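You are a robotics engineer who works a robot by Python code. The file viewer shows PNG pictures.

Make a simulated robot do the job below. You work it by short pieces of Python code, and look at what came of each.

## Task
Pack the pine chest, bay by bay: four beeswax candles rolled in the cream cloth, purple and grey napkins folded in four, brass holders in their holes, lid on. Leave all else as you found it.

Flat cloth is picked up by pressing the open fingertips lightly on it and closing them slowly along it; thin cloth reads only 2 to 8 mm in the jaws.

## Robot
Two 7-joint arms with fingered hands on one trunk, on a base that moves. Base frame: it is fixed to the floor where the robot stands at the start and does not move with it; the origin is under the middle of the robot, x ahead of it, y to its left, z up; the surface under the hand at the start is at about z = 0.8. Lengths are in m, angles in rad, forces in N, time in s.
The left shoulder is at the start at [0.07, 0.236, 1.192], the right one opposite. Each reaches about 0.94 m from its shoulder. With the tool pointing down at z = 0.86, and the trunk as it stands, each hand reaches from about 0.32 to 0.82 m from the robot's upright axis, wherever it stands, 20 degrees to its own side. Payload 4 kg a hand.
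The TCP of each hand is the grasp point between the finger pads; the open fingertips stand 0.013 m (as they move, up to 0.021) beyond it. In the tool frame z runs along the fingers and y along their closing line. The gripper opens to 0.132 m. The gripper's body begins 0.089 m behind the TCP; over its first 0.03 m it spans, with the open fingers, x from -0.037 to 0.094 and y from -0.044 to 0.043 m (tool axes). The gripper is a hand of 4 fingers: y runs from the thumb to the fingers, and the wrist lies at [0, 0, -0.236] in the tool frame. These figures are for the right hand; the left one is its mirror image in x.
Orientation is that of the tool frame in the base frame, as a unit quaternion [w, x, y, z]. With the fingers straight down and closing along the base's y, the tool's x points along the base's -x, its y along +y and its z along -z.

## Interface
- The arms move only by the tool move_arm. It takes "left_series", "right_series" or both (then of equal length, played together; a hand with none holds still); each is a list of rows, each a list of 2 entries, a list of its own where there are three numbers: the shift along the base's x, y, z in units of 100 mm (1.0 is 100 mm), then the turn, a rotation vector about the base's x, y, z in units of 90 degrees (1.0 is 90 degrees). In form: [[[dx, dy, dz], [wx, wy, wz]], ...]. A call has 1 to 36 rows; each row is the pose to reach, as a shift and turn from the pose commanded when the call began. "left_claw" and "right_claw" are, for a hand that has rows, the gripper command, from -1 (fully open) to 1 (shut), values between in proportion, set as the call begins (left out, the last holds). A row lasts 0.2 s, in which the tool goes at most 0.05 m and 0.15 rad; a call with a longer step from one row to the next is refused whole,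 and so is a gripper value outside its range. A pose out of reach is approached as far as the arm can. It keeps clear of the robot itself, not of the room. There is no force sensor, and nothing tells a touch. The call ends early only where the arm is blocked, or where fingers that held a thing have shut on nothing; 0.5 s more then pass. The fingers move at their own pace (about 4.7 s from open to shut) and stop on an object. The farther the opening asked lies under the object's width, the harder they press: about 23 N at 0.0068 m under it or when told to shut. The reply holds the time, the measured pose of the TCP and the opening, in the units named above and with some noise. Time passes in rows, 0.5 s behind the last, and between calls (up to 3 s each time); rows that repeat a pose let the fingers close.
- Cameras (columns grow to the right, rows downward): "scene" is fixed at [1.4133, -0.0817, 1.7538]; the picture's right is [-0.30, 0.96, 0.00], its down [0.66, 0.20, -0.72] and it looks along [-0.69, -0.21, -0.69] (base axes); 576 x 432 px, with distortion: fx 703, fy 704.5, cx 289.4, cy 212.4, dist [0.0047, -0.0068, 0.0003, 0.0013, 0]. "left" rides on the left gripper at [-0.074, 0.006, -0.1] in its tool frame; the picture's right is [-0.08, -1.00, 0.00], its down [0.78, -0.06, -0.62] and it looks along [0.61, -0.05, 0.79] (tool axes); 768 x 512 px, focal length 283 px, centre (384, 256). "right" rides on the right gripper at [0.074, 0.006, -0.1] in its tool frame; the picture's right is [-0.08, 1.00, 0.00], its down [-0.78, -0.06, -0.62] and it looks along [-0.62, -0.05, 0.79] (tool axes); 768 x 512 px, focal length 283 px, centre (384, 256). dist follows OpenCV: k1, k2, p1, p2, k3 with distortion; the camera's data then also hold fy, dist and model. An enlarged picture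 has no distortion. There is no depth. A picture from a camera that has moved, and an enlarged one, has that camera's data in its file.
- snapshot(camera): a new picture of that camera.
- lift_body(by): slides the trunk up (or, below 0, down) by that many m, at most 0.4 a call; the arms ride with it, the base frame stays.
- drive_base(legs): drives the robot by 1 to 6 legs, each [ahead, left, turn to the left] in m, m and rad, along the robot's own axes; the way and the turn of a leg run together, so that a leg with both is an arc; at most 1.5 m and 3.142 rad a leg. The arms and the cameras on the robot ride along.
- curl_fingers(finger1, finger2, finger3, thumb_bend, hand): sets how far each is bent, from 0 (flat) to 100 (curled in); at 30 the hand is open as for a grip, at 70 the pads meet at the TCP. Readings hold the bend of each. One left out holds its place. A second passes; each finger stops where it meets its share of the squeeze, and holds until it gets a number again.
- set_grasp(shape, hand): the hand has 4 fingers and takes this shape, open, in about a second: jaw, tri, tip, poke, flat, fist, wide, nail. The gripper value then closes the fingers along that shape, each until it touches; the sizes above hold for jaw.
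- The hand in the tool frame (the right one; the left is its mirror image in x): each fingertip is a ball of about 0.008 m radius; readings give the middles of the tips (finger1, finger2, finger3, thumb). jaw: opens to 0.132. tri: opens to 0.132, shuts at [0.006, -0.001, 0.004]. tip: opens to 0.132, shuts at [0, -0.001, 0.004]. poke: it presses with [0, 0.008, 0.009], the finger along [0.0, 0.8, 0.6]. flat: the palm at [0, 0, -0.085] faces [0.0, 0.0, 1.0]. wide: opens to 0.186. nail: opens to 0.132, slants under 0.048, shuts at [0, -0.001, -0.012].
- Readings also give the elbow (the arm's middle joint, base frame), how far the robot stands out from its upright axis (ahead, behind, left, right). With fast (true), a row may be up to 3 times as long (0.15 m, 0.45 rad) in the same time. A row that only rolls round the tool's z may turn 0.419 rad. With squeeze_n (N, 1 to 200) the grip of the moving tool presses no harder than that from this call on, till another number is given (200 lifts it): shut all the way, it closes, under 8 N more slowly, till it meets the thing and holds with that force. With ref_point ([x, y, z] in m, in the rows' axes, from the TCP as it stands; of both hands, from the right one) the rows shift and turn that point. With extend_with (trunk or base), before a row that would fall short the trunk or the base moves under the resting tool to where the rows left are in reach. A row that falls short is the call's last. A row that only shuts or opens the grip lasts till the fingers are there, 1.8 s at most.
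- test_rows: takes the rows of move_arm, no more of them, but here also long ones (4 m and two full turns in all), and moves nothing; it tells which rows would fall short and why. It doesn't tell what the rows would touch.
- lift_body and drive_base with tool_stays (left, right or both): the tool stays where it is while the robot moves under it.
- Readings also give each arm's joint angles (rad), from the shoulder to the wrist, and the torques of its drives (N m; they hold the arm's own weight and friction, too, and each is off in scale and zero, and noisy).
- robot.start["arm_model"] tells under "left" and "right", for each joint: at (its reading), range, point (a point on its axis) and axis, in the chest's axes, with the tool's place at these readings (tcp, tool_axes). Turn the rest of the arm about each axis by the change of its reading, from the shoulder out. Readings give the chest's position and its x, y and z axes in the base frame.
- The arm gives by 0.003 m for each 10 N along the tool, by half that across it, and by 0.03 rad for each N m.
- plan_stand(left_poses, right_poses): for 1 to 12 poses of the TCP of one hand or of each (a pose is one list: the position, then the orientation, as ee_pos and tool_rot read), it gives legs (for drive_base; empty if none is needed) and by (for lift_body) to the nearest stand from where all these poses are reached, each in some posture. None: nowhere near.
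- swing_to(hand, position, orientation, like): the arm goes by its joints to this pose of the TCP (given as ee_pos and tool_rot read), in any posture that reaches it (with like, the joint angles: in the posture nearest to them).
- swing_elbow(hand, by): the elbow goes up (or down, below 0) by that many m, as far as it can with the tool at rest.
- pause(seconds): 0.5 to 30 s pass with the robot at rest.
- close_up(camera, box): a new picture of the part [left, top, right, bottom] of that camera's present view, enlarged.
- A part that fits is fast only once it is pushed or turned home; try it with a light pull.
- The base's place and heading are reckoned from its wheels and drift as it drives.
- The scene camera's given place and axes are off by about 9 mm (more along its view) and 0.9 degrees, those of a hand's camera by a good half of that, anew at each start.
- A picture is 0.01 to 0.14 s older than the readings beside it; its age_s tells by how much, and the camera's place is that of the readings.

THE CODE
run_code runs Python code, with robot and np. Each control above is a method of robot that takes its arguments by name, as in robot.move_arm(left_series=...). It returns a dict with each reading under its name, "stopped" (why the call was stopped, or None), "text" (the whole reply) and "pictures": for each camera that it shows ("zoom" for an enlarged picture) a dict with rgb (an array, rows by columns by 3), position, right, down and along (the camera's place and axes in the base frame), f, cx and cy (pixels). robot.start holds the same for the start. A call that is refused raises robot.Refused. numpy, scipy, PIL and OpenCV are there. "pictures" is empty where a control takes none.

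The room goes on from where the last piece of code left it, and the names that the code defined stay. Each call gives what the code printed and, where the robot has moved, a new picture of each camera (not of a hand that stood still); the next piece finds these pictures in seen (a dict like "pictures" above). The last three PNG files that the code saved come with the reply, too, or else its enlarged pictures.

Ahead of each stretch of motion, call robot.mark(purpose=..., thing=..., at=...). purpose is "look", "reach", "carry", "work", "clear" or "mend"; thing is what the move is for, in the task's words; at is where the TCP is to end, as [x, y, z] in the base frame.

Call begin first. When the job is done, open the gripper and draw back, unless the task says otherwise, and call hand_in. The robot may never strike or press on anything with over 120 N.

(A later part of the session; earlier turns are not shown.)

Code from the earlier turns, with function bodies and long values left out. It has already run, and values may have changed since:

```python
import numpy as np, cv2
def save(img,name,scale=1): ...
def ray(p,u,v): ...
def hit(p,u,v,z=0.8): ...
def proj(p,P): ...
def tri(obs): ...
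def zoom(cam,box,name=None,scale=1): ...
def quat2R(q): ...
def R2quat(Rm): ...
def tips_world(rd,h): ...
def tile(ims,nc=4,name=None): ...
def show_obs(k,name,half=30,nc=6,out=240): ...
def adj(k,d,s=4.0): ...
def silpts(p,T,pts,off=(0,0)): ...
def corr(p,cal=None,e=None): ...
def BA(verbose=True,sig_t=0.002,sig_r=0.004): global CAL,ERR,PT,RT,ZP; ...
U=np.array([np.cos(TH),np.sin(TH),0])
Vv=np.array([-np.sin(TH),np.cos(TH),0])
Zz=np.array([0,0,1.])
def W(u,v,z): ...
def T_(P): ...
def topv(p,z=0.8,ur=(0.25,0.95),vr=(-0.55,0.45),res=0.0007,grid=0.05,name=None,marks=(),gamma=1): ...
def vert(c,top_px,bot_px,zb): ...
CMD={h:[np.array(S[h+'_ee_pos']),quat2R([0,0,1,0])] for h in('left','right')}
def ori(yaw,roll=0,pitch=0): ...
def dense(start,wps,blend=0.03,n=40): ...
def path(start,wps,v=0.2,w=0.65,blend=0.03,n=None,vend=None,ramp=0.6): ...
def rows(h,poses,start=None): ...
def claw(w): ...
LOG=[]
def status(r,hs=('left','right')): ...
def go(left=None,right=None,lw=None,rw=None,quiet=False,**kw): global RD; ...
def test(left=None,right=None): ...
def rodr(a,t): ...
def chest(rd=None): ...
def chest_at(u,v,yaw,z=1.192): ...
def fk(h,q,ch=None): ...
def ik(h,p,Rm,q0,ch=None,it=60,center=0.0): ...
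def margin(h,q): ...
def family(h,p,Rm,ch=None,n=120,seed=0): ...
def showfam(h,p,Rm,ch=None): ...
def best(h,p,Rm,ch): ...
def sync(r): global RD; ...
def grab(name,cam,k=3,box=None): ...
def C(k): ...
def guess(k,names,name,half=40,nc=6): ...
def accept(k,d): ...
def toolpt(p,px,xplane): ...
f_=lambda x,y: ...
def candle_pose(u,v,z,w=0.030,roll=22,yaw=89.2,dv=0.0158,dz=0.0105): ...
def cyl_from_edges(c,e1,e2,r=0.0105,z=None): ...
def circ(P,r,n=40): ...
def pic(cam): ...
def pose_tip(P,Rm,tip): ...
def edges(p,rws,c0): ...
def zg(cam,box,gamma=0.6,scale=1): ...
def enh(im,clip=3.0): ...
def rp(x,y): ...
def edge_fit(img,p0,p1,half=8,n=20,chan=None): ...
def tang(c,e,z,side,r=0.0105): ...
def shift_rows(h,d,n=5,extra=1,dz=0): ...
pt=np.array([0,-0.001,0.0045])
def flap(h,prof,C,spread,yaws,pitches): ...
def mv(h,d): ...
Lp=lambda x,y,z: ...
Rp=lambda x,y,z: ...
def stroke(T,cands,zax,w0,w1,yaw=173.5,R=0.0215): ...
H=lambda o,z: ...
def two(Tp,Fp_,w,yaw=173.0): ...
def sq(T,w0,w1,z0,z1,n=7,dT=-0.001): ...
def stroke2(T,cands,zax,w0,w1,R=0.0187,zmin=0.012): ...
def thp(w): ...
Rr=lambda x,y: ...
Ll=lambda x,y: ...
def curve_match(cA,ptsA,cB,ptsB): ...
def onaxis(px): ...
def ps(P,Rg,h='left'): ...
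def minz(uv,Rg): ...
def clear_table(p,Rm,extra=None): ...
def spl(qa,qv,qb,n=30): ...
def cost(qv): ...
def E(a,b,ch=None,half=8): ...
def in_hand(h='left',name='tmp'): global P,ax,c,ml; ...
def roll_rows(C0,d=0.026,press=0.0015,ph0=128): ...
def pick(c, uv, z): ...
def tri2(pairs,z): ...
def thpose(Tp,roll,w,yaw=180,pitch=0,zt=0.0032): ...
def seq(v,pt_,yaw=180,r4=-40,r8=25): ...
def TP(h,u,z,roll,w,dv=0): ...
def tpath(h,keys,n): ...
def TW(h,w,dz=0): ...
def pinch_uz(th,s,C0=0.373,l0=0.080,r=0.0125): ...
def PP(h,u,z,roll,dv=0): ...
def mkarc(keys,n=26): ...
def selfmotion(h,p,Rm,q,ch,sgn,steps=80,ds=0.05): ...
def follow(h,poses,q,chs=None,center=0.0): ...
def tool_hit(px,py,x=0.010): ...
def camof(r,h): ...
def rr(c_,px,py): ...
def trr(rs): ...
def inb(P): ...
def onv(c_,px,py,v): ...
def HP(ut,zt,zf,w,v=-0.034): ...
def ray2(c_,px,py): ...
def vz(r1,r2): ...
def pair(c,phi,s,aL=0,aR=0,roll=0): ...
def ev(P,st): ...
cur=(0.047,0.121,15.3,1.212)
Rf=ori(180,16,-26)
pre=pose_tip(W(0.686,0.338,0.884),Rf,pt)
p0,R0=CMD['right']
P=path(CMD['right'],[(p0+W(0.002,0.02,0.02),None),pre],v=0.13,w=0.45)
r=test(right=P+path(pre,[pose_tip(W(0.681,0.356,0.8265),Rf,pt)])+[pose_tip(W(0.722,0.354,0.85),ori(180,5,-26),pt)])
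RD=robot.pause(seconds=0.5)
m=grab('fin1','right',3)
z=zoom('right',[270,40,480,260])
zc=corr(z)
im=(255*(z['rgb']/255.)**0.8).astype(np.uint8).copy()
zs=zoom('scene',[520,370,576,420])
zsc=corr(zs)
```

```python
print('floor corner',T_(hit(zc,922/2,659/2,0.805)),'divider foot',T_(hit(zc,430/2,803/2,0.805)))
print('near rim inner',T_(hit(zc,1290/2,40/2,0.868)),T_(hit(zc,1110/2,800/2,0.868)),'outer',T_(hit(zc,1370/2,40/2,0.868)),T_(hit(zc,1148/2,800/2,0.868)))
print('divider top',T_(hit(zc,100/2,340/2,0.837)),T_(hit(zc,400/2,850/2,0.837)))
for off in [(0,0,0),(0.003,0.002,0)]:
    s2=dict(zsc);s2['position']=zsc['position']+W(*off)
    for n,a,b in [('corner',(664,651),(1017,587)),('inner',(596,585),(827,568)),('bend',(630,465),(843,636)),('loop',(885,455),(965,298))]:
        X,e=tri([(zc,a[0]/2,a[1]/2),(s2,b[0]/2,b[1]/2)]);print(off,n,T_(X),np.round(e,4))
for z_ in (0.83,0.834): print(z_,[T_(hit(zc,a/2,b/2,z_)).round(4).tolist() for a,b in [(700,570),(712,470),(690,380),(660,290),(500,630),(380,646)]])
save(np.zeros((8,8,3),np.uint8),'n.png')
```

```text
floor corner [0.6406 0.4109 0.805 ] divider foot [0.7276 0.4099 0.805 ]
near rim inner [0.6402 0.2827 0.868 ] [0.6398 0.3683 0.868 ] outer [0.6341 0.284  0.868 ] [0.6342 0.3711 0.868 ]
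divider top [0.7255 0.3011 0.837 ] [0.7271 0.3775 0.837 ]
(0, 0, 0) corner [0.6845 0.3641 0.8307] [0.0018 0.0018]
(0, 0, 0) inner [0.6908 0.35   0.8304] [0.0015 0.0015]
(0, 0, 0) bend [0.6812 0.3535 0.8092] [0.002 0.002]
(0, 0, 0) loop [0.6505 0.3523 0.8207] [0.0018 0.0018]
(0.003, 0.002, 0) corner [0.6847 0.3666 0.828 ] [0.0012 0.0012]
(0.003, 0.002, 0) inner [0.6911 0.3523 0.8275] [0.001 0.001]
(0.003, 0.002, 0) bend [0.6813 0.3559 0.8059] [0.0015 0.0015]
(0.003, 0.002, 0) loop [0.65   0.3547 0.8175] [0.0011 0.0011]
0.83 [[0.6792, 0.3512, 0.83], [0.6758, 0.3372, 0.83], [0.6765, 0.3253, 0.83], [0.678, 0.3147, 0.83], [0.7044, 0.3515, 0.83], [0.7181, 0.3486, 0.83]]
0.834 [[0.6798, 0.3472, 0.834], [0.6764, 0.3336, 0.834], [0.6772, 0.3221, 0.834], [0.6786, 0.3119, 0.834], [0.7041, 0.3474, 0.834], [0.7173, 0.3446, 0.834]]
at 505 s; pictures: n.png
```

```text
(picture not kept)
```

```python
pl=robot.snapshot(camera='left')['pictures']['left'];pl['cam']='left';plc=corr(pl)
pL=np.array(RD['left_ee_pos']);RL=quat2R(RD['left_tool_rot'])
def ontoolx(c,px,py,x,p,Rm):
    o,d=ray(c,px,py);o=Rm.T@(o-p);d=Rm.T@d;return o+d*(x-o[0])/d[0]
for n,px,py,x in [('sPIP',127,234,-0.033),('sDIP',110,187,-0.032),('PIP',236,279,-0.010),('DIP',295,229,-0.009),('tPIP',543,295,-0.012),('tDIP',468,243,-0.011)]:
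    print(n,ontoolx(plc,px,py,x,pL,RL).round(4))
def digits(w,h='right',spare=True):
    f=w/0.03
    F=[(0,w/2+0.0075,0.005),(0,0.022+0.016*f,-0.001-0.002*f),(0,0.037+0.013*f,-0.034-0.004*f),(0,0.0275,-0.0886)]
    Tm=[(0,-(w/2+0.009),0.0038),(0,-0.024-0.017*f,-0.004-0.001*f),(0,-0.048-0.014*f,-0.033-0.005*f),(0,-0.03,-0.09)]
    L=[(F,[0.008,0.009,0.0105,0.011]),(Tm,[0.009,0.0105,0.012,0.013])]
    if spare:
        for x in (-0.023,0.023): L.append(([(x,0.1017,-0.012),(x,0.09,-0.026),(x,0.067,-0.052),(x,0.0275,-0.0886)],[0.008,0.009,0.0105,0.011]))
    P=[];Rr=[]
    for pts,rs in L:
        pts=np.array(pts)
        for i in range(3):
            for t in np.linspace(0,1,7): P.append(pts[i]*(1-t)+pts[i+1]*t);Rr.append(rs[i]*(1-t)+rs[i+1]*t)
    sx=1 if h=='right' else -1
    for x in (-0.03,0,0.03):
        for y in (-0.034,0,0.034): P.append((x,y,-0.099));Rr.append(0.01)
    for y in (-0.02,0.006,0.03): P.append((sx*0.084,y,-0.099));Rr.append(0.01)
    return np.array(P),np.array(Rr)
def boxd(Q,b):
    lo=np.array(b[0]);hi=np.array(b[1]);d=np.maximum(lo-Q,Q-hi)
    return np.linalg.norm(np.maximum(d,0),axis=-1)+np.minimum(d.max(-1),0)
BX={'near':((0.634,0.08,0.79),(0.640,0.416,0.868)),'div':((0.7276,0.08,0.79),(0.7316,0.416,0.837)),'left':((0.634,0.410,0.79),(0.9,0.416,0.868)),'floor':((0.634,0.08,0.7),(0.9,0.416,0.805)),
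    'roll':((0.64,0.11,0.79),(0.7276,0.327,0.832))}
TM=np.stack([U,Vv,Zz])
def clear(pose,w,h='right',bx=None):
    P,Rr=digits(w,h);Q=(pose[0]+P@pose[1].T)@TM.T
    return {k:round(float((boxd(Q,b)-Rr).min()),4) for k,b in (bx or BX).items()}
res=[]
ch=chest()
for yaw in range(130,240,10):
  for roll in range(-10,31,4):
    for pit in range(-35,11,5):
        Rm=ori(yaw,roll,pit);ps=pose_tip(W(0.6815,0.3565,0.826),Rm,pt)
        cl=clear(ps,0.014);mc=min(cl.values())
        if mc>-0.002: res.append((mc,yaw,roll,pit,ps,cl))
res.sort(key=lambda x:-x[0]);print(len(res))
k=0
for mc,yaw,roll,pit,ps,cl in res:
    mg=best('right',*ps,ch)[0]
    if mg>0.05: print(yaw,roll,pit,cl,round(mg,2));k+=1
    if k>25:break
save(np.zeros((8,8,3),np.uint8),'n.png')
```

```text
sPIP [-0.033   0.0621 -0.0544]
sDIP [-0.032   0.0837 -0.0303]
PIP [-0.01    0.0474 -0.0436]
DIP [-0.009   0.0368 -0.0119]
tPIP [-0.012  -0.05   -0.0458]
tDIP [-0.011  -0.0327 -0.0174]
18
at 505 s; pictures: n.png
```

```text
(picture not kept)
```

```python
zr=zoom('right',[120,130,630,470]);zr['cam']='right';zrc=corr(zr)
save((255*(zr['rgb']/255.)**0.6).astype(np.uint8),'a.png',2)
zl=zoom('left',[540,290,768,442]);zl['cam']='left';zlc=corr(zl)
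save(robot.snapshot(camera='left')['pictures']['left']['rgb'],'b.png',1)
pR=np.array(RD['right_ee_pos']);RR=quat2R(RD['right_tool_rot'])
for off in [(0,0,0),(0.003,0.002,0)]:
    s2=dict(zsc);s2['position']=zsc['position']+W(*off)
    for n,a in [('tPIP',(643,322)),('tDIP',(820,290))]:
        print(off,n,[ontoolx(s2,a[0]/2,a[1]/2,x,pR,RR).round(4).tolist() for x in (-0.009,-0.012,-0.015)])
pr=robot.snapshot(camera='right')['pictures']['right'];pr['cam']='right';prc=corr(pr)
for n,a in [('tPIP',(205,300)),('tDIP',(295,242)),('PIP',(527,284)),('DIP',(459,227))]:
    print(n,[ontoolx(prc,a[0],a[1],x,pR,RR).round(4).tolist() for x in (0.006,0.009,0.012,0.015)])
print('tips px',[proj(prc,t).round(1).tolist() for t in tips_world(RD,'right')])
```

```text
(0, 0, 0) tPIP [[-0.009, -0.0406, -0.0341], [-0.012, -0.0433, -0.0404], [-0.015, -0.0461, -0.0467]]
(0, 0, 0) tDIP [[-0.009, -0.0221, -0.0079], [-0.012, -0.025, -0.0144], [-0.015, -0.0279, -0.0209]]
(0.003, 0.002, 0) tPIP [[-0.009, -0.0415, -0.0294], [-0.012, -0.0442, -0.0357], [-0.015, -0.047, -0.0421]]
(0.003, 0.002, 0) tDIP [[-0.009, -0.0229, -0.0031], [-0.012, -0.0258, -0.0096], [-0.015, -0.0287, -0.0161]]
tPIP [[0.006, -0.0529, -0.0374], [0.009, -0.0499, -0.0404], [0.012, -0.047, -0.0434], [0.015, -0.044, -0.0463]]
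tDIP [[0.006, -0.0313, -0.008], [0.009, -0.0294, -0.0124], [0.012, -0.0274, -0.0168], [0.015, -0.0255, -0.0213]]
PIP [[0.006, 0.0468, -0.0379], [0.009, 0.0449, -0.0409], [0.012, 0.0431, -0.0438], [0.015, 0.0412, -0.0468]]
DIP [[0.006, 0.0335, -0.0047], [0.009, 0.0323, -0.0093], [0.012, 0.0311, -0.0139], [0.015, 0.0299, -0.0184]]
tips px [[539.7, 169.7], [414.3, 229.5], [527.1, 265.5], [335.2, 235.5]]
at 505 s; pictures: a.png, b.png
```

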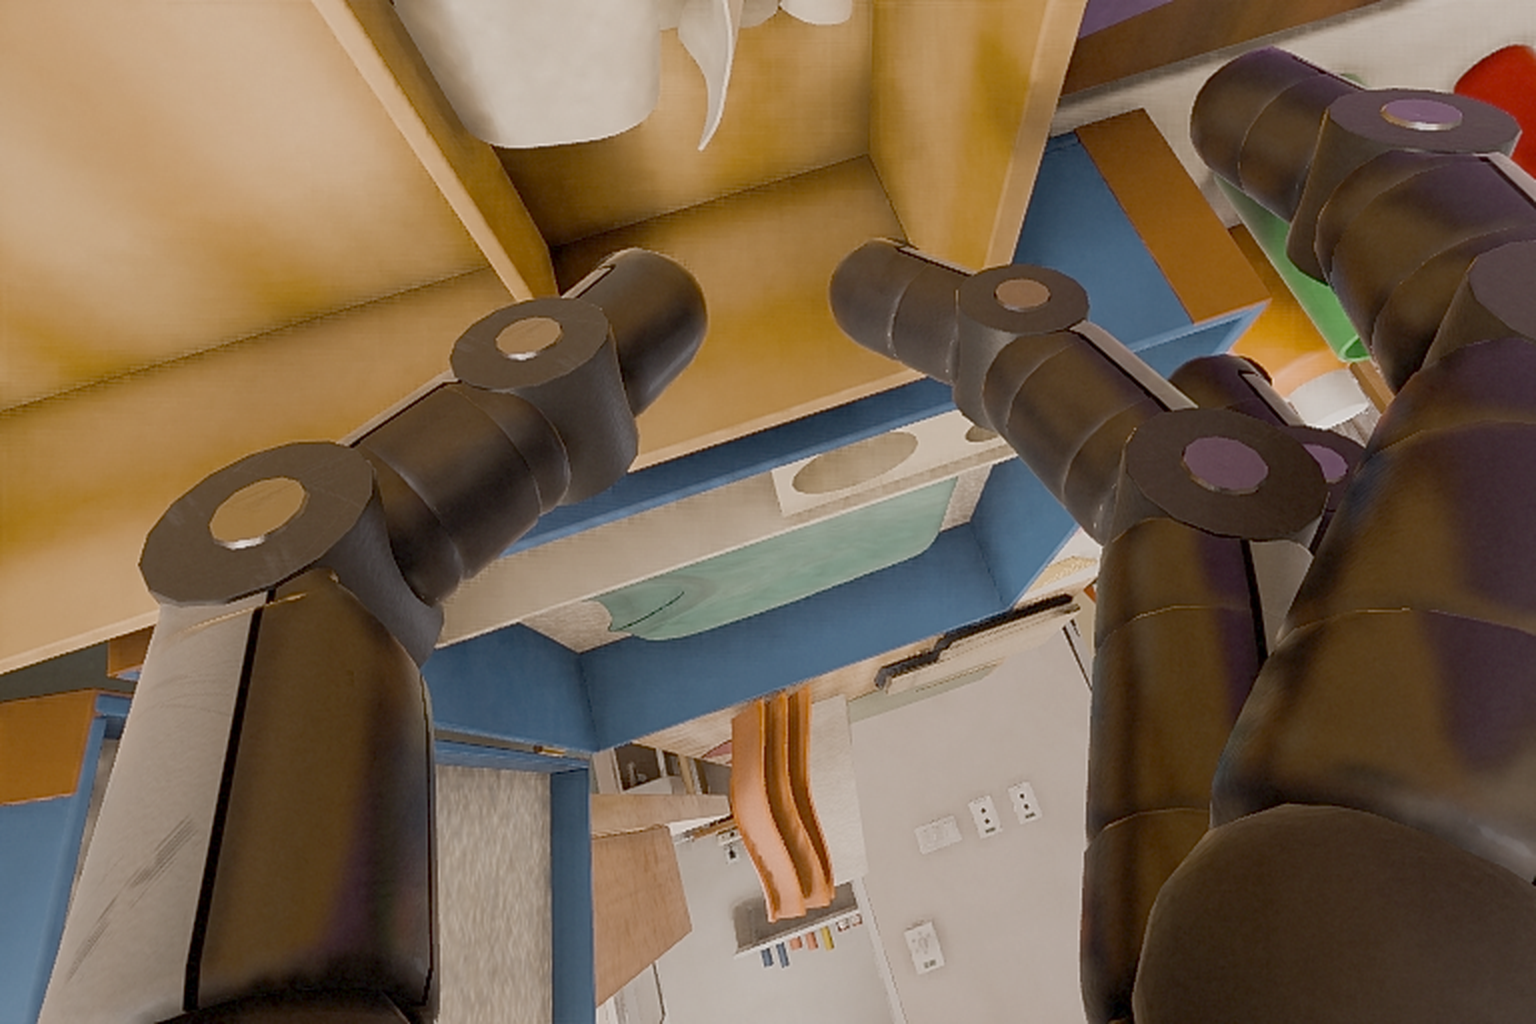

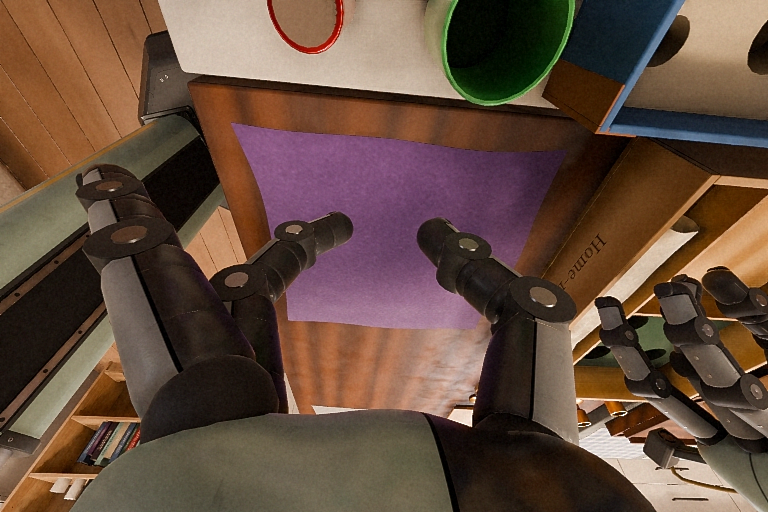

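```python
def digits(w,h='right',spare=True,wt=None):
    d=w-0.018;dt=(w if wt is None else wt)-0.018
    F=[(0,w/2+0.0075,0.005),(0,0.032+0.42*d,-0.0105-0.08*d),(0,0.044+0.25*d,-0.042-0.08*d),(0,0.028,-0.089)]
    Tm=[(0,-((dt+0.018)/2+0.009),0.0038),(0,-0.0272-0.38*dt,-0.0163-0.12*dt),(0,-0.0455-0.24*dt,-0.0445-0.17*dt),(0,-0.026,-0.09)]
    L=[(F,[0.008,0.0095,0.0105,0.011]),(Tm,[0.009,0.011,0.0125,0.013])]
    if spare:
        for x in (-0.023,0.023): L.append(([(x,0.1017,-0.012),(x,0.0837,-0.0303),(x,0.0621,-0.0544),(x,0.028,-0.089)],[0.008,0.0095,0.0105,0.011]))
    P=[];Rr=[]
    for pts,rs in L:
        pts=np.array(pts)
        for i in range(3):
            for t in np.linspace(0,1,7): P.append(pts[i]*(1-t)+pts[i+1]*t);Rr.append(rs[i]*(1-t)+rs[i+1]*t)
    sx=1 if h=='right' else -1
    for x in (-0.03,0,0.03):
        for y in (-0.034,0,0.034): P.append((x,y,-0.099));Rr.append(0.01)
    for y in (-0.02,0.006,0.03): P.append((sx*0.084,y,-0.099));Rr.append(0.01)
    return np.array(P),np.array(Rr)
res=[]
for yaw in range(140,230,10):
  for roll in range(-10,31,3):
    for pit in range(-35,11,5):
        Rm=ori(yaw,roll,pit);ps=pose_tip(W(0.682,0.3565,0.826),Rm,pt)
        cl=clear(ps,0.016);mc=min(cl.values())
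        if mc>-0.004: res.append((mc,yaw,roll,pit,ps,cl))
res.sort(key=lambda x:-x[0]);print(len(res))
k=0
for mc,yaw,roll,pit,ps,cl in res:
    mg=best('right',*ps,ch)[0]
    if mg>0.05: print(yaw,roll,pit,cl,round(mg,2));k+=1
    if k>25:break
save(np.zeros((8,8,3),np.uint8),'n.png')
```

```text
360
150 14 -10 {'near': 0.0023, 'div': 0.0066, 'left': 0.0073, 'floor': 0.0088, 'roll': 0.0028} 0.22
160 17 -15 {'near': 0.0022, 'div': 0.0019, 'left': 0.0197, 'floor': 0.008, 'roll': 0.0034} 0.26
150 17 -10 {'near': 0.0046, 'div': 0.0043, 'left': 0.0094, 'floor': 0.008, 'roll': 0.0014} 0.22
140 11 -5 {'near': 0.0013, 'div': 0.0112, 'left': 0.0013, 'floor': 0.0096, 'roll': 0.0022} 0.14
140 11 -10 {'near': 0.0013, 'div': 0.0125, 'left': 0.0013, 'floor': 0.0096, 'roll': 0.0011} 0.28
160 14 -10 {'near': 0.0011, 'div': 0.004, 'left': 0.0156, 'floor': 0.0088, 'roll': 0.0066} 0.11
190 11 -20 {'near': 0.0011, 'div': 0.0017, 'left': 0.042, 'floor': 0.0096, 'roll': 0.0142} 0.08
140 14 -5 {'near': 0.0035, 'div': 0.009, 'left': 0.0035, 'floor': 0.0088, 'roll': 0.0009} 0.14
160 17 -20 {'near': 0.0008, 'div': 0.002, 'left': 0.0223, 'floor': 0.008, 'roll': 0.0015} 0.39
150 14 -15 {'near': 0.0006, 'div': 0.0073, 'left': 0.0094, 'floor': 0.0088, 'roll': 0.0014} 0.36
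180 14 -20 {'near': 0.0008, 'div': 0.0003, 'left': 0.0437, 'floor': 0.0088, 'roll': 0.0119} 0.19
150 11 -10 {'near': 0.0002, 'div': 0.0088, 'left': 0.0056, 'floor': 0.0096, 'roll': 0.004} 0.22
140 11 -15 {'near': 0.0, 'div': 0.0136, 'left': 0.0022, 'floor': 0.0096, 'roll': 0.0} 0.37
170 14 -15 {'near': -0.0, 'div': 0.0021, 'left': 0.0294, 'floor': 0.0088, 'roll': 0.0091} 0.19
170 17 -15 {'near': 0.0025, 'div': 0.0, 'left': 0.03, 'floor': 0.008, 'roll': 0.0081} 0.08
150 17 -15 {'near': 0.0028, 'div': 0.005, 'left': 0.0112, 'floor': 0.008, 'roll': -0.0001} 0.35
140 14 -10 {'near': 0.0037, 'div': 0.0103, 'left': 0.0037, 'floor': 0.0088, 'roll': -0.0002} 0.28
150 20 -10 {'near': 0.007, 'div': 0.002, 'left': 0.0117, 'floor': 0.0072, 'roll': -0.0002} 0.19
160 14 -15 {'near': -0.0002, 'div': 0.0043, 'left': 0.0186, 'floor': 0.0088, 'roll': 0.0048} 0.28
180 14 -25 {'near': 0.0004, 'div': -0.0002, 'left': 0.0448, 'floor': 0.0087, 'roll': 0.0096} 0.33
160 20 -20 {'near': 0.0033, 'div': -0.0003, 'left': 0.0234, 'floor': 0.0071, 'roll': 0.0001} 0.36
170 17 -20 {'near': 0.0015, 'div': -0.0003, 'left': 0.033, 'floor': 0.008, 'roll': 0.0058} 0.29
140 17 -5 {'near': 0.006, 'div': 0.0069, 'left': 0.006, 'floor': 0.008, 'roll': -0.0004} 0.12
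150 8 -5 {'near': -0.0005, 'div': 0.01, 'left': 0.0021, 'floor': 0.0105, 'roll': 0.0064} 0.06
160 20 -15 {'near': 0.0048, 'div': -0.0005, 'left': 0.0209, 'floor': 0.0072, 'roll': 0.002} 0.24
140 8 -5 {'near': -0.0007, 'div': 0.0131, 'left': -0.0007, 'floor': 0.0105, 'roll': 0.0033} 0.13
at 505 s; pictures: n.png
```

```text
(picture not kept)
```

```python
Rf=ori(184,13.5,-23)
fin=pose_tip(W(0.683,0.358,0.8265),Rf,pt)
ab=pose_tip(W(0.6845,0.362,0.841),Rf,pt)
print(clear(fin,0.013),clear(ab,0.013),best('right',*fin,chest())[0])
P=path(CMD['right'],[pose_tip(W(0.686,0.358,0.872),Rf,pt),ab],v=0.045,w=0.3)
print(len(P),[min(clear(p,0.013).values()) for p in P])
r=test(right=P+[fin])
if 'fall short' not in r['text']:
    robot.mark(purpose='reach',thing='loose flap of the cream cloth',at=[float(x) for x in fin[0]])
    RD=robot.curl_fingers(finger2=66.5,thumb_bend=66.5,hand='right');LOG.append(RD)
    print(RD['right_bend'])
    go(right=P)
    print(RD['right_fingertips']);print([T_(t) for t in tips_world(RD,'right')])
    z=zoom('right',[270,130,510,290]);z['cam']='right';zc=corr(z)
    im=(255*(z['rgb']/255.)**0.75).astype(np.uint8).copy()
    q=proj(zc,W(0.683,0.358,0.8265));cv2.drawMarker(im,(int(q[0]),int(q[1])),(0,255,0),cv2.MARKER_CROSS,11,1)
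    save(im,'a.png',1.5)
    save(zg('scene',[490,340,576,432],0.9,1),'b.png',1.5)
```

```text
{'near': 0.0031, 'div': 0.0002, 'left': 0.0423, 'floor': 0.0097, 'roll': 0.0145} {'near': 0.007, 'div': 0.011, 'left': 0.0383, 'floor': 0.0242, 'roll': 0.0249} 0.21181628550654308
9 [0.0287, 0.0272, 0.0244, 0.0201, 0.0148, 0.0102, 0.0082, 0.0072, 0.007]
every row is in reach
right fingertips at the last pose, as now bent (base frame): [[0.686, 0.148, 0.834], [0.738, 0.159, 0.831], [0.695, 0.189, 0.853], [0.772, 0.152, 0.823]]
[18.0, 66.0, 18.0, 66.0]
right uvz [0.6844 0.3605 0.8461] err mm [-0.2  0.3  0.8] deg [-0.2  0.2  0.1] w 0.1064 bend [3.0, 66.0, 1.0, 66.0] q [ 1.54 -0.2  -2.29  0.42 -0.83  1.02 -0.3 ]
t 509.5 stopped None base [0.0785, 0.103, -0.013] chest z 1.2122
[[0.0228, 0.1021, -0.0113], [-0.0003, 0.015, 0.0046], [-0.0235, 0.1021, -0.0118], [0.0003, -0.0156, 0.0035]]
[array([0.5877, 0.3281, 0.8718]), array([0.6688, 0.3615, 0.8457]), array([0.589 , 0.3708, 0.8898]), array([0.6987, 0.3626, 0.8392])]
at 510 s; pictures: scene, right, a.png, b.png
```

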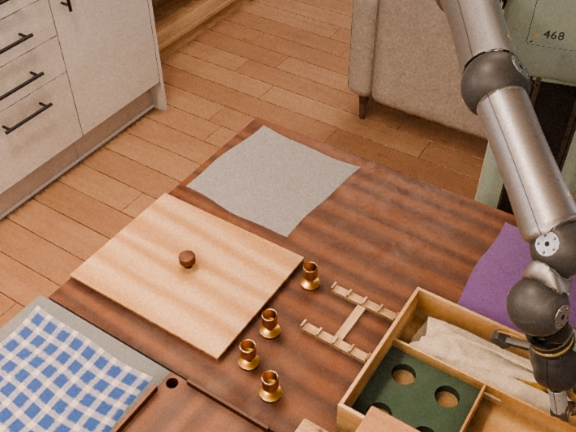

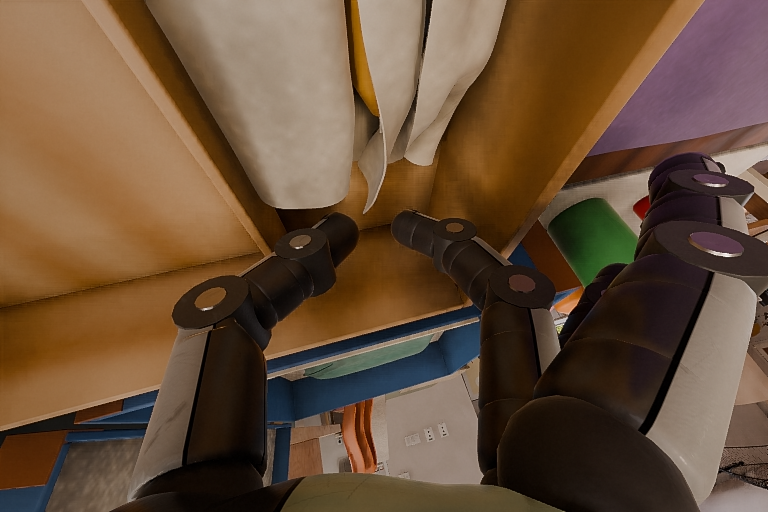

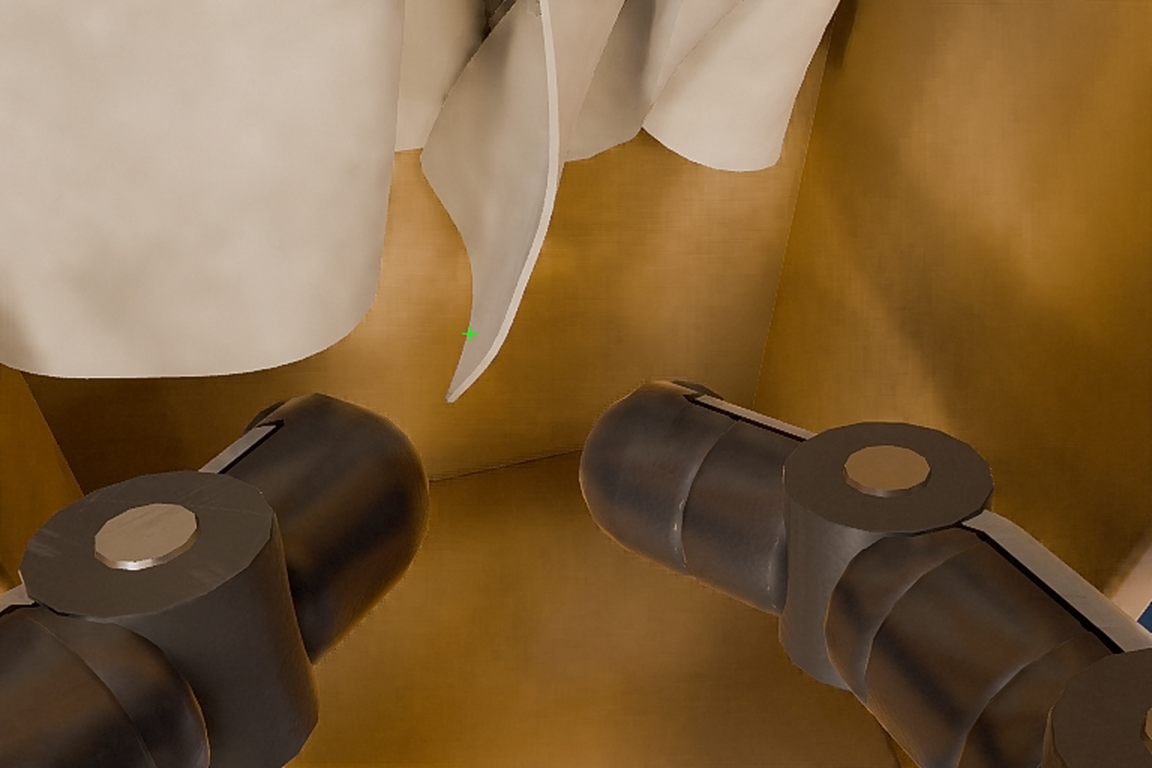

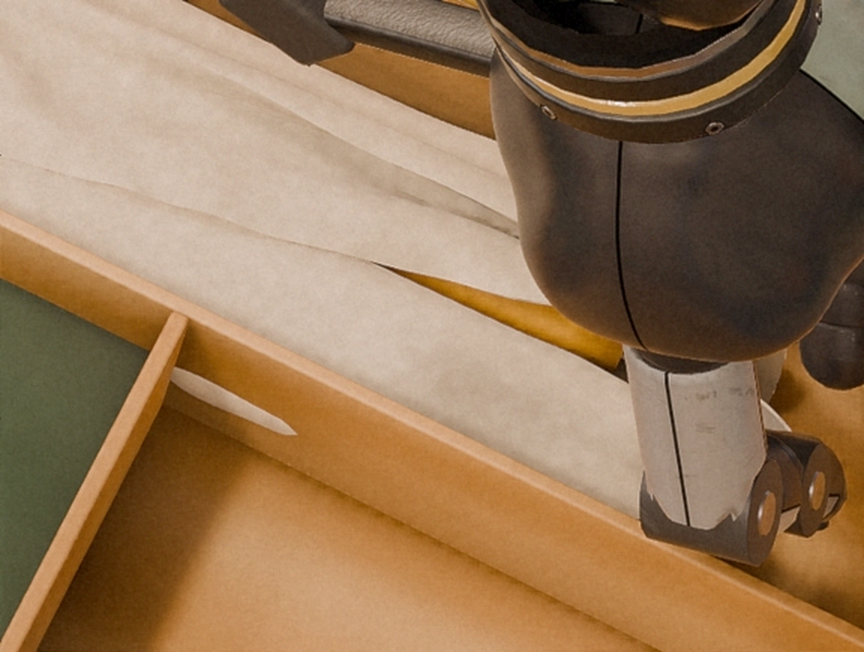

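```python
Rf=ori(184,12.8,-23.5)
fin=pose_tip(W(0.6823,0.3568,0.8255),Rf,pt)
print(clear(fin,0.014))
P=path(CMD['right'],[fin],v=0.03,w=0.3)
go(right=P)
z=zoom('right',[270,130,510,290]);save((255*(z['rgb']/255.)**0.75).astype(np.uint8),'a.png',1.2)
print(RD['right_fingertips']);print([T_(t) for t in tips_world(RD,'right')])
```

```text
{'near': 0.0012, 'div': 0.0002, 'left': 0.0434, 'floor': 0.0088, 'roll': 0.0129}
right uvz [0.6823 0.3551 0.8323] err mm [-0.   0.1  2.6] deg [-0.3 -0.1  0.3] w 0.1048 bend [3.0, 66.0, 1.0, 66.0] q [ 1.53 -0.16 -2.22  0.47 -0.86  0.93 -0.35]
t 511.2 stopped None base [0.0785, 0.103, -0.013] chest z 1.2123
[[0.0228, 0.1021, -0.0113], [-0.0003, 0.015, 0.0046], [-0.0235, 0.1021, -0.0118], [-0.0002, -0.0153, 0.0037]]
[array([0.5852, 0.3224, 0.8562]), array([0.6667, 0.3561, 0.8316]), array([0.5862, 0.365 , 0.8744]), array([0.6964, 0.3578, 0.8257])]
at 512 s; pictures: scene, right, a.png
```

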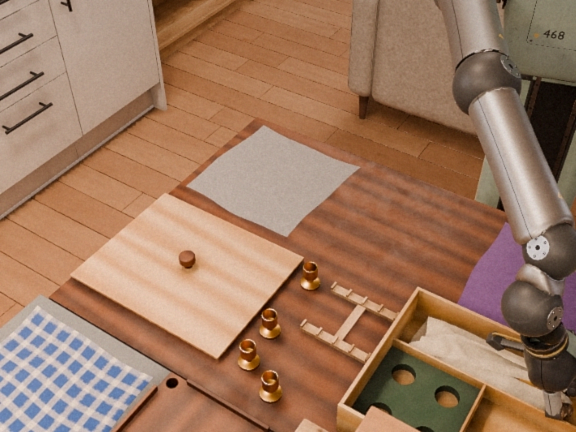

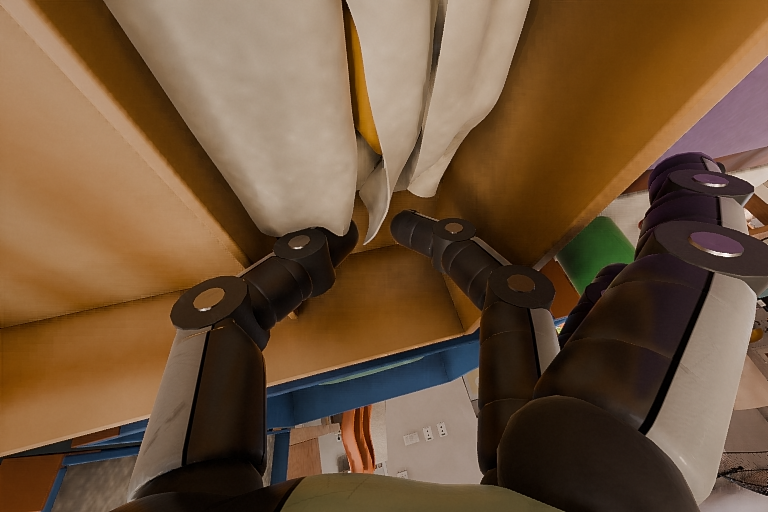

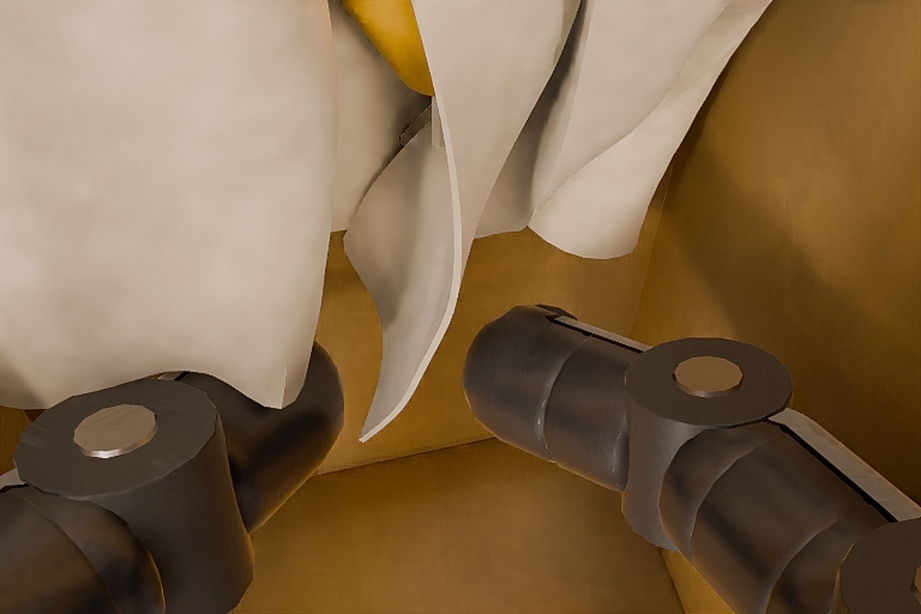

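```python
robot.mark(purpose='work',thing='loose flap of the cream cloth',at=[float(x) for x in W(0.725,0.355,0.85)])
RD=robot.curl_fingers(finger2=75,thumb_bend=74,hand='right');LOG.append(RD)
status(RD,['right'])
z=zoom('right',[270,130,510,290]);save((255*(z['rgb']/255.)**0.75).astype(np.uint8),'a.png',1.2)
t=np.array(RD['right_fingertips']);print(t,np.linalg.norm(t[1]-t[3]));print([T_(t) for t in tips_world(RD,'right')])
```

```text
right uvz [0.6829 0.3545 0.8302] err mm [ 0.6 -0.5  0.5] deg [0.  0.2 0.3] w 0.0984 bend [3.0, 71.0, 1.0, 70.0] q [ 1.52 -0.16 -2.22  0.47 -0.86  0.93 -0.35]
t 512.5 stopped None base [0.0786, 0.1029, -0.013] chest z 1.2121
[[ 0.0228  0.1021 -0.0113]
 [ 0.      0.0086  0.0029]
 [-0.0235  0.1021 -0.0118]
 [-0.0001 -0.0077  0.0019]] 0.01633095220738828
[array([0.5859, 0.3217, 0.8544]), array([0.6739, 0.355 , 0.8295]), array([0.587 , 0.3642, 0.8729]), array([0.69  , 0.3559, 0.8268])]
at 513 s; pictures: scene, right, a.png
```

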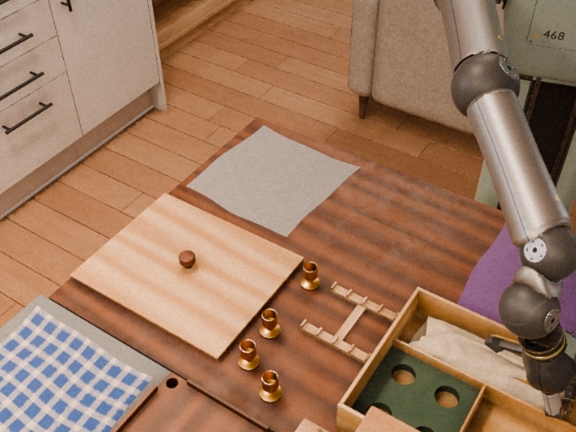

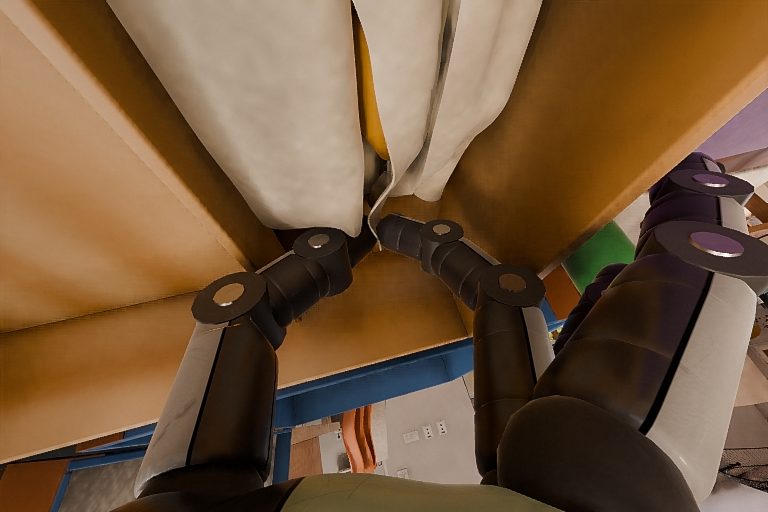

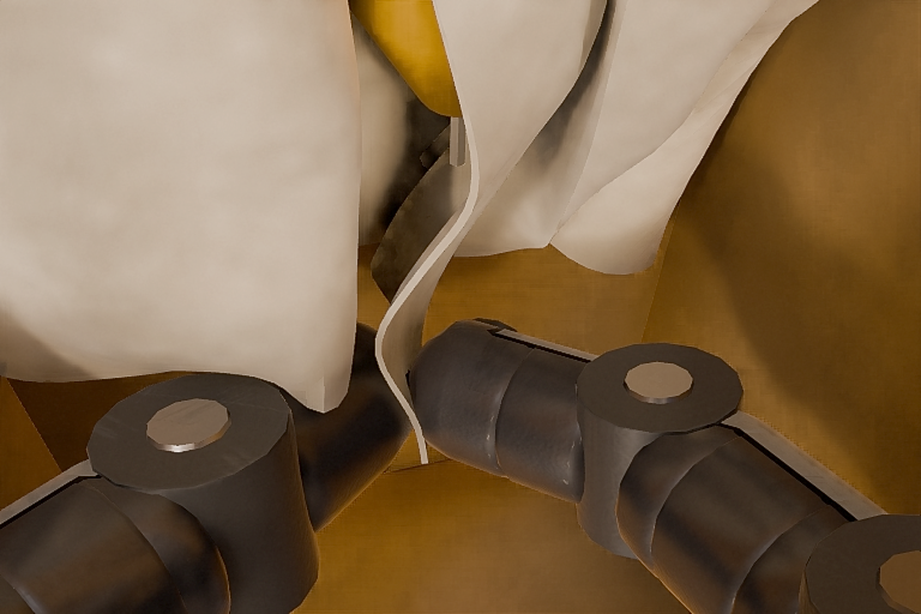

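```python
R1=ori(184,8,-25)
P=path(CMD['right'],[pose_tip(W(0.683,0.361,0.845),Rf,pt),pose_tip(W(0.703,0.359,0.866),R1,pt)],v=0.04,w=0.3,blend=0.012)
print(len(P),[min(clear(p,0.0).values()) for p in P])
r=test(right=P)
if 'fall short' not in r['text']:
    go(right=P)
    t=np.array(RD['right_fingertips']);print(t,np.linalg.norm(t[1]-t[3]))
    save(zg('right',[230,20,560,300],0.75,1),'a.png',1.2)
    save(zg('scene',[440,320,576,432],0.9,1),'b.png',1.5)
```

```text
9 [0.0028, 0.0056, 0.0077, 0.0116, 0.0168, 0.021, 0.0218, 0.0221, 0.0222]
every row is in reach
right fingertips at the last pose, as now bent (base frame): [[0.67, 0.145, 0.886], [0.766, 0.152, 0.869], [0.681, 0.185, 0.904], [0.782, 0.149, 0.867]]
right uvz [0.7027 0.3566 0.8707] err mm [ 0.  -0.5  0.5] deg [-0.1  0.2  0.3] w 0.098 bend [3.0, 71.0, 1.0, 71.0] q [ 1.6  -0.09 -2.1   0.59 -0.91  0.79 -0.39]
t 514.6 stopped None base [0.0785, 0.1029, -0.013] chest z 1.2122
[[ 0.0228  0.1021 -0.0113]
 [ 0.      0.0086  0.0029]
 [-0.0229  0.1021 -0.0123]
 [-0.0001 -0.0077  0.0019]] 0.01633095220738828
at 515 s; pictures: scene, right, a.png, b.png
```

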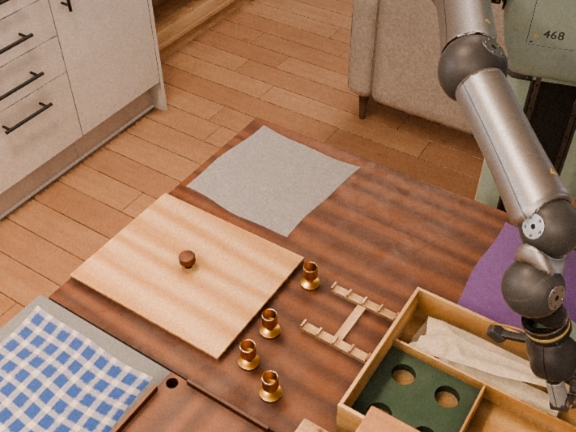

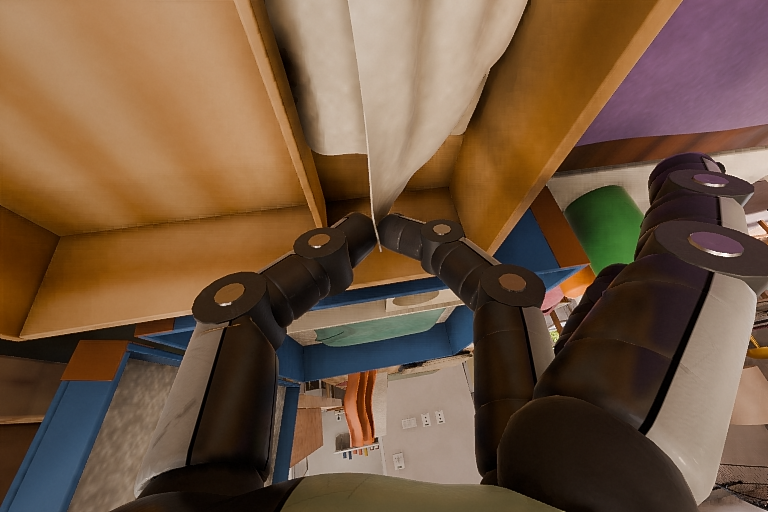

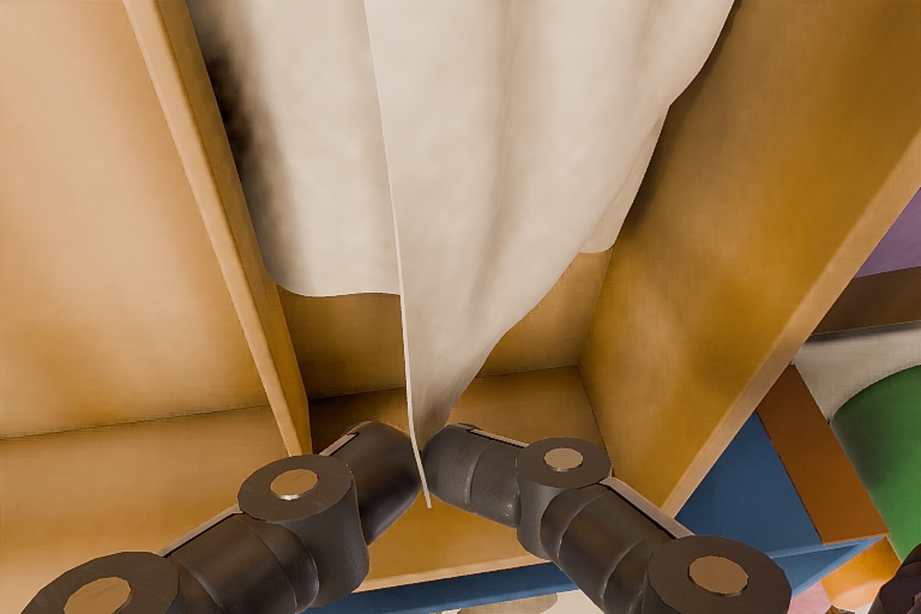

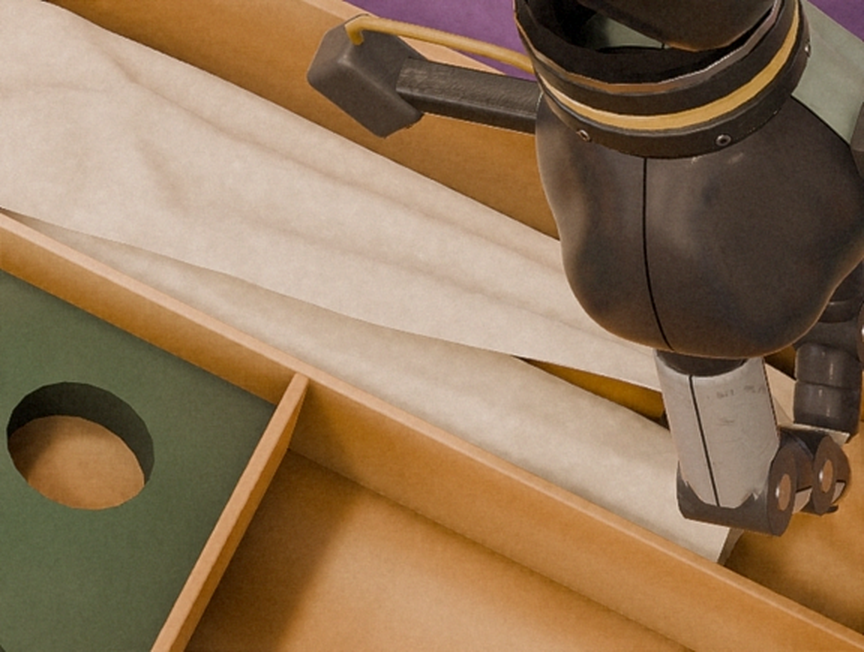

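```python
R2=ori(184,4,-27)
P=path(CMD['right'],[pose_tip(W(0.718,0.358,0.861),R1,pt),pose_tip(W(0.726,0.357,0.851),R2,pt)],v=0.035,w=0.3,blend=0.008)
print(len(P),[min(clear(p,0.0).values()) for p in P],clear(P[-1],0.0))
r=test(right=P)
if 'fall short' not in r['text']:
    go(right=P)
    t=np.array(RD['right_fingertips']);print(t,np.linalg.norm(t[1]-t[3]))
    save(zg('right',[230,20,560,300],0.75,1),'a.png',1.2)
    save(zg('scene',[410,300,576,432],0.9,1),'b.png',1.5)
```

```text
8 [0.0219, 0.02, 0.0162, 0.0112, 0.0033, -0.0039, -0.0069, -0.0071] {'near': -0.0071, 'div': 0.0053, 'left': 0.0423, 'floor': 0.0371, 'roll': 0.0255}
every row is in reach
right fingertips at the last pose, as now bent (base frame): [[0.69, 0.137, 0.863], [0.788, 0.144, 0.853], [0.7, 0.176, 0.884], [0.803, 0.141, 0.852]]
right uvz [0.7234 0.3537 0.8572] err mm [-2.  -1.2  2.1] deg [-0.1  0.7  0.1] w 0.102 bend [0.0, 70.0, 0.0, 71.0] q [ 1.55 -0.08 -2.05  0.52 -0.89  0.74 -0.47]
t 516.8 stopped None base [0.0785, 0.1029, -0.013] chest z 1.2134
[[ 0.0231  0.1044 -0.0147]
 [-0.0004  0.0089  0.0029]
 [-0.0229  0.1021 -0.0123]
 [-0.0001 -0.0077  0.0019]] 0.01663279892261071
at 517 s; pictures: scene, right, a.png, b.png
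```

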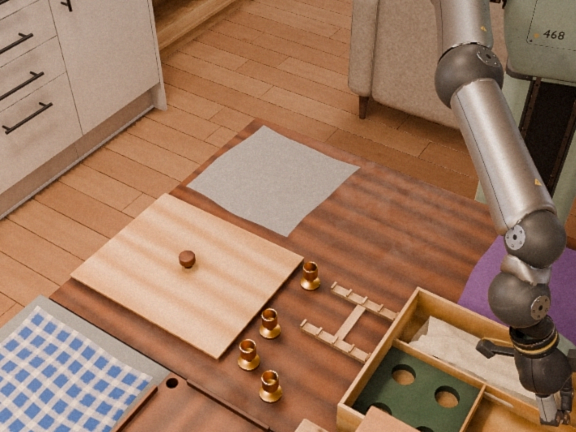

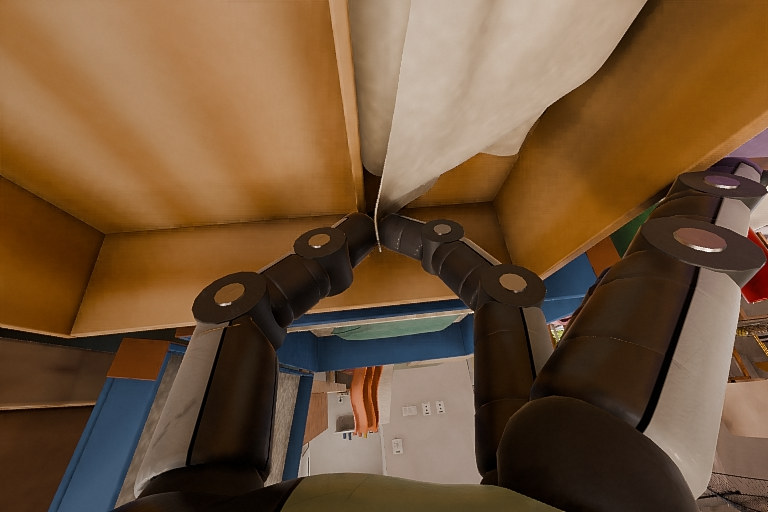

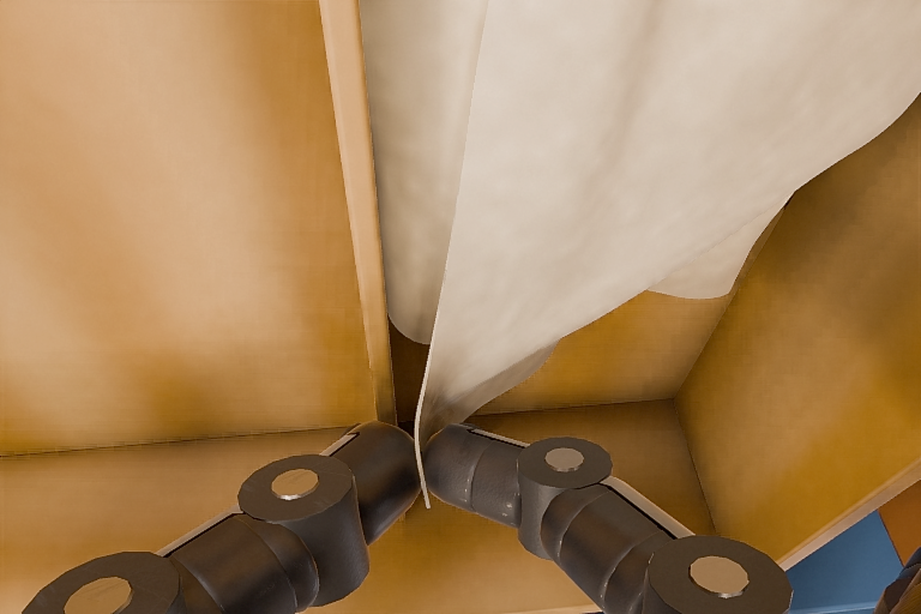

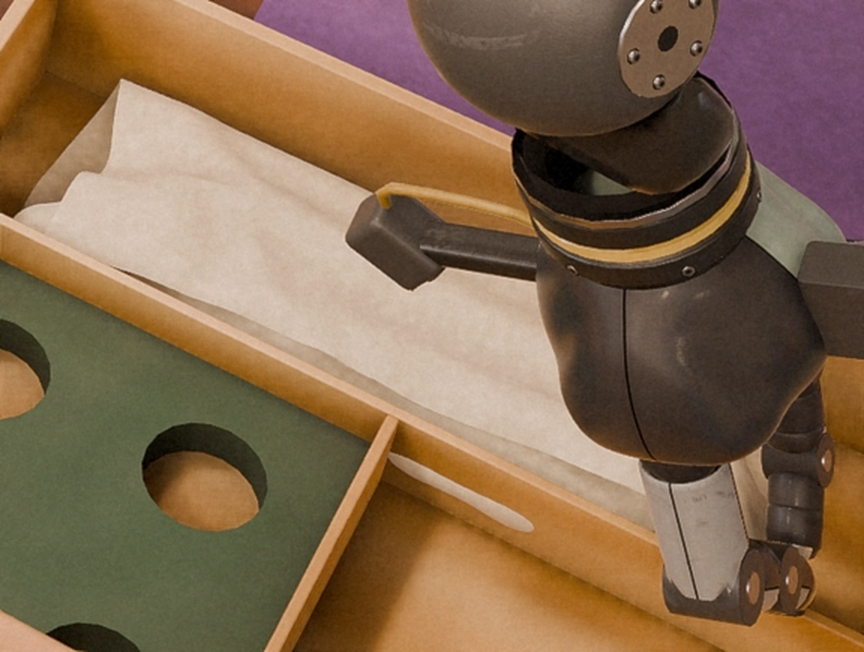

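```python
R2=ori(184,11,-27)
P=path(CMD['right'],[pose_tip(W(0.7245,0.357,0.851),R2,pt)],v=0.035,w=0.3)
print(len(P),clear(P[-1],0.0))
r=test(right=P)
if 'fall short' not in r['text'] and min(clear(P[-1],0.0).values())>0:
    go(right=P)
    robot.mark(purpose='clear',thing='loose flap of the cream cloth',at=[float(x) for x in P[-1][0]])
    RD=robot.curl_fingers(thumb_bend=60,hand='right');LOG.append(RD);status(RD,['right'])
    save(zg('right',[230,20,560,300],0.75,1),'a.png',1.2)
    save(zg('scene',[410,300,576,432],0.9,1),'b.png',1.5)
```

```text
5 {'near': 0.0014, 'div': 0.0041, 'left': 0.0438, 'floor': 0.0361, 'roll': 0.0266}
every row is in reach
right fingertips at the last pose, as now bent (base frame): [[0.686, 0.135, 0.882], [0.785, 0.144, 0.855], [0.703, 0.176, 0.896], [0.802, 0.141, 0.851]]
right uvz [0.7258 0.3543 0.8557] err mm [ 1.3 -0.7  0.6] deg [ 0.1 -0.1  0.2] w 0.0992 bend [1.0, 70.0, 0.0, 71.0] q [ 1.51 -0.19 -2.39  0.29 -0.63  1.12 -0.2 ]
t 518.7 stopped None base [0.0785, 0.1029, -0.013] chest z 1.2127
right uvz [0.7247 0.3542 0.8554] err mm [ 0.3 -0.8  0.3] deg [ 0.1 -0.1  0.2] w 0.1164 bend [1.0, 71.0, 0.0, 60.0] q [ 1.5  -0.19 -2.39  0.29 -0.63  1.12 -0.2 ]
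t 520.2 stopped None base [0.0785, 0.103, -0.013] chest z 1.2127
at 520 s; pictures: scene, right, a.png, b.png
```

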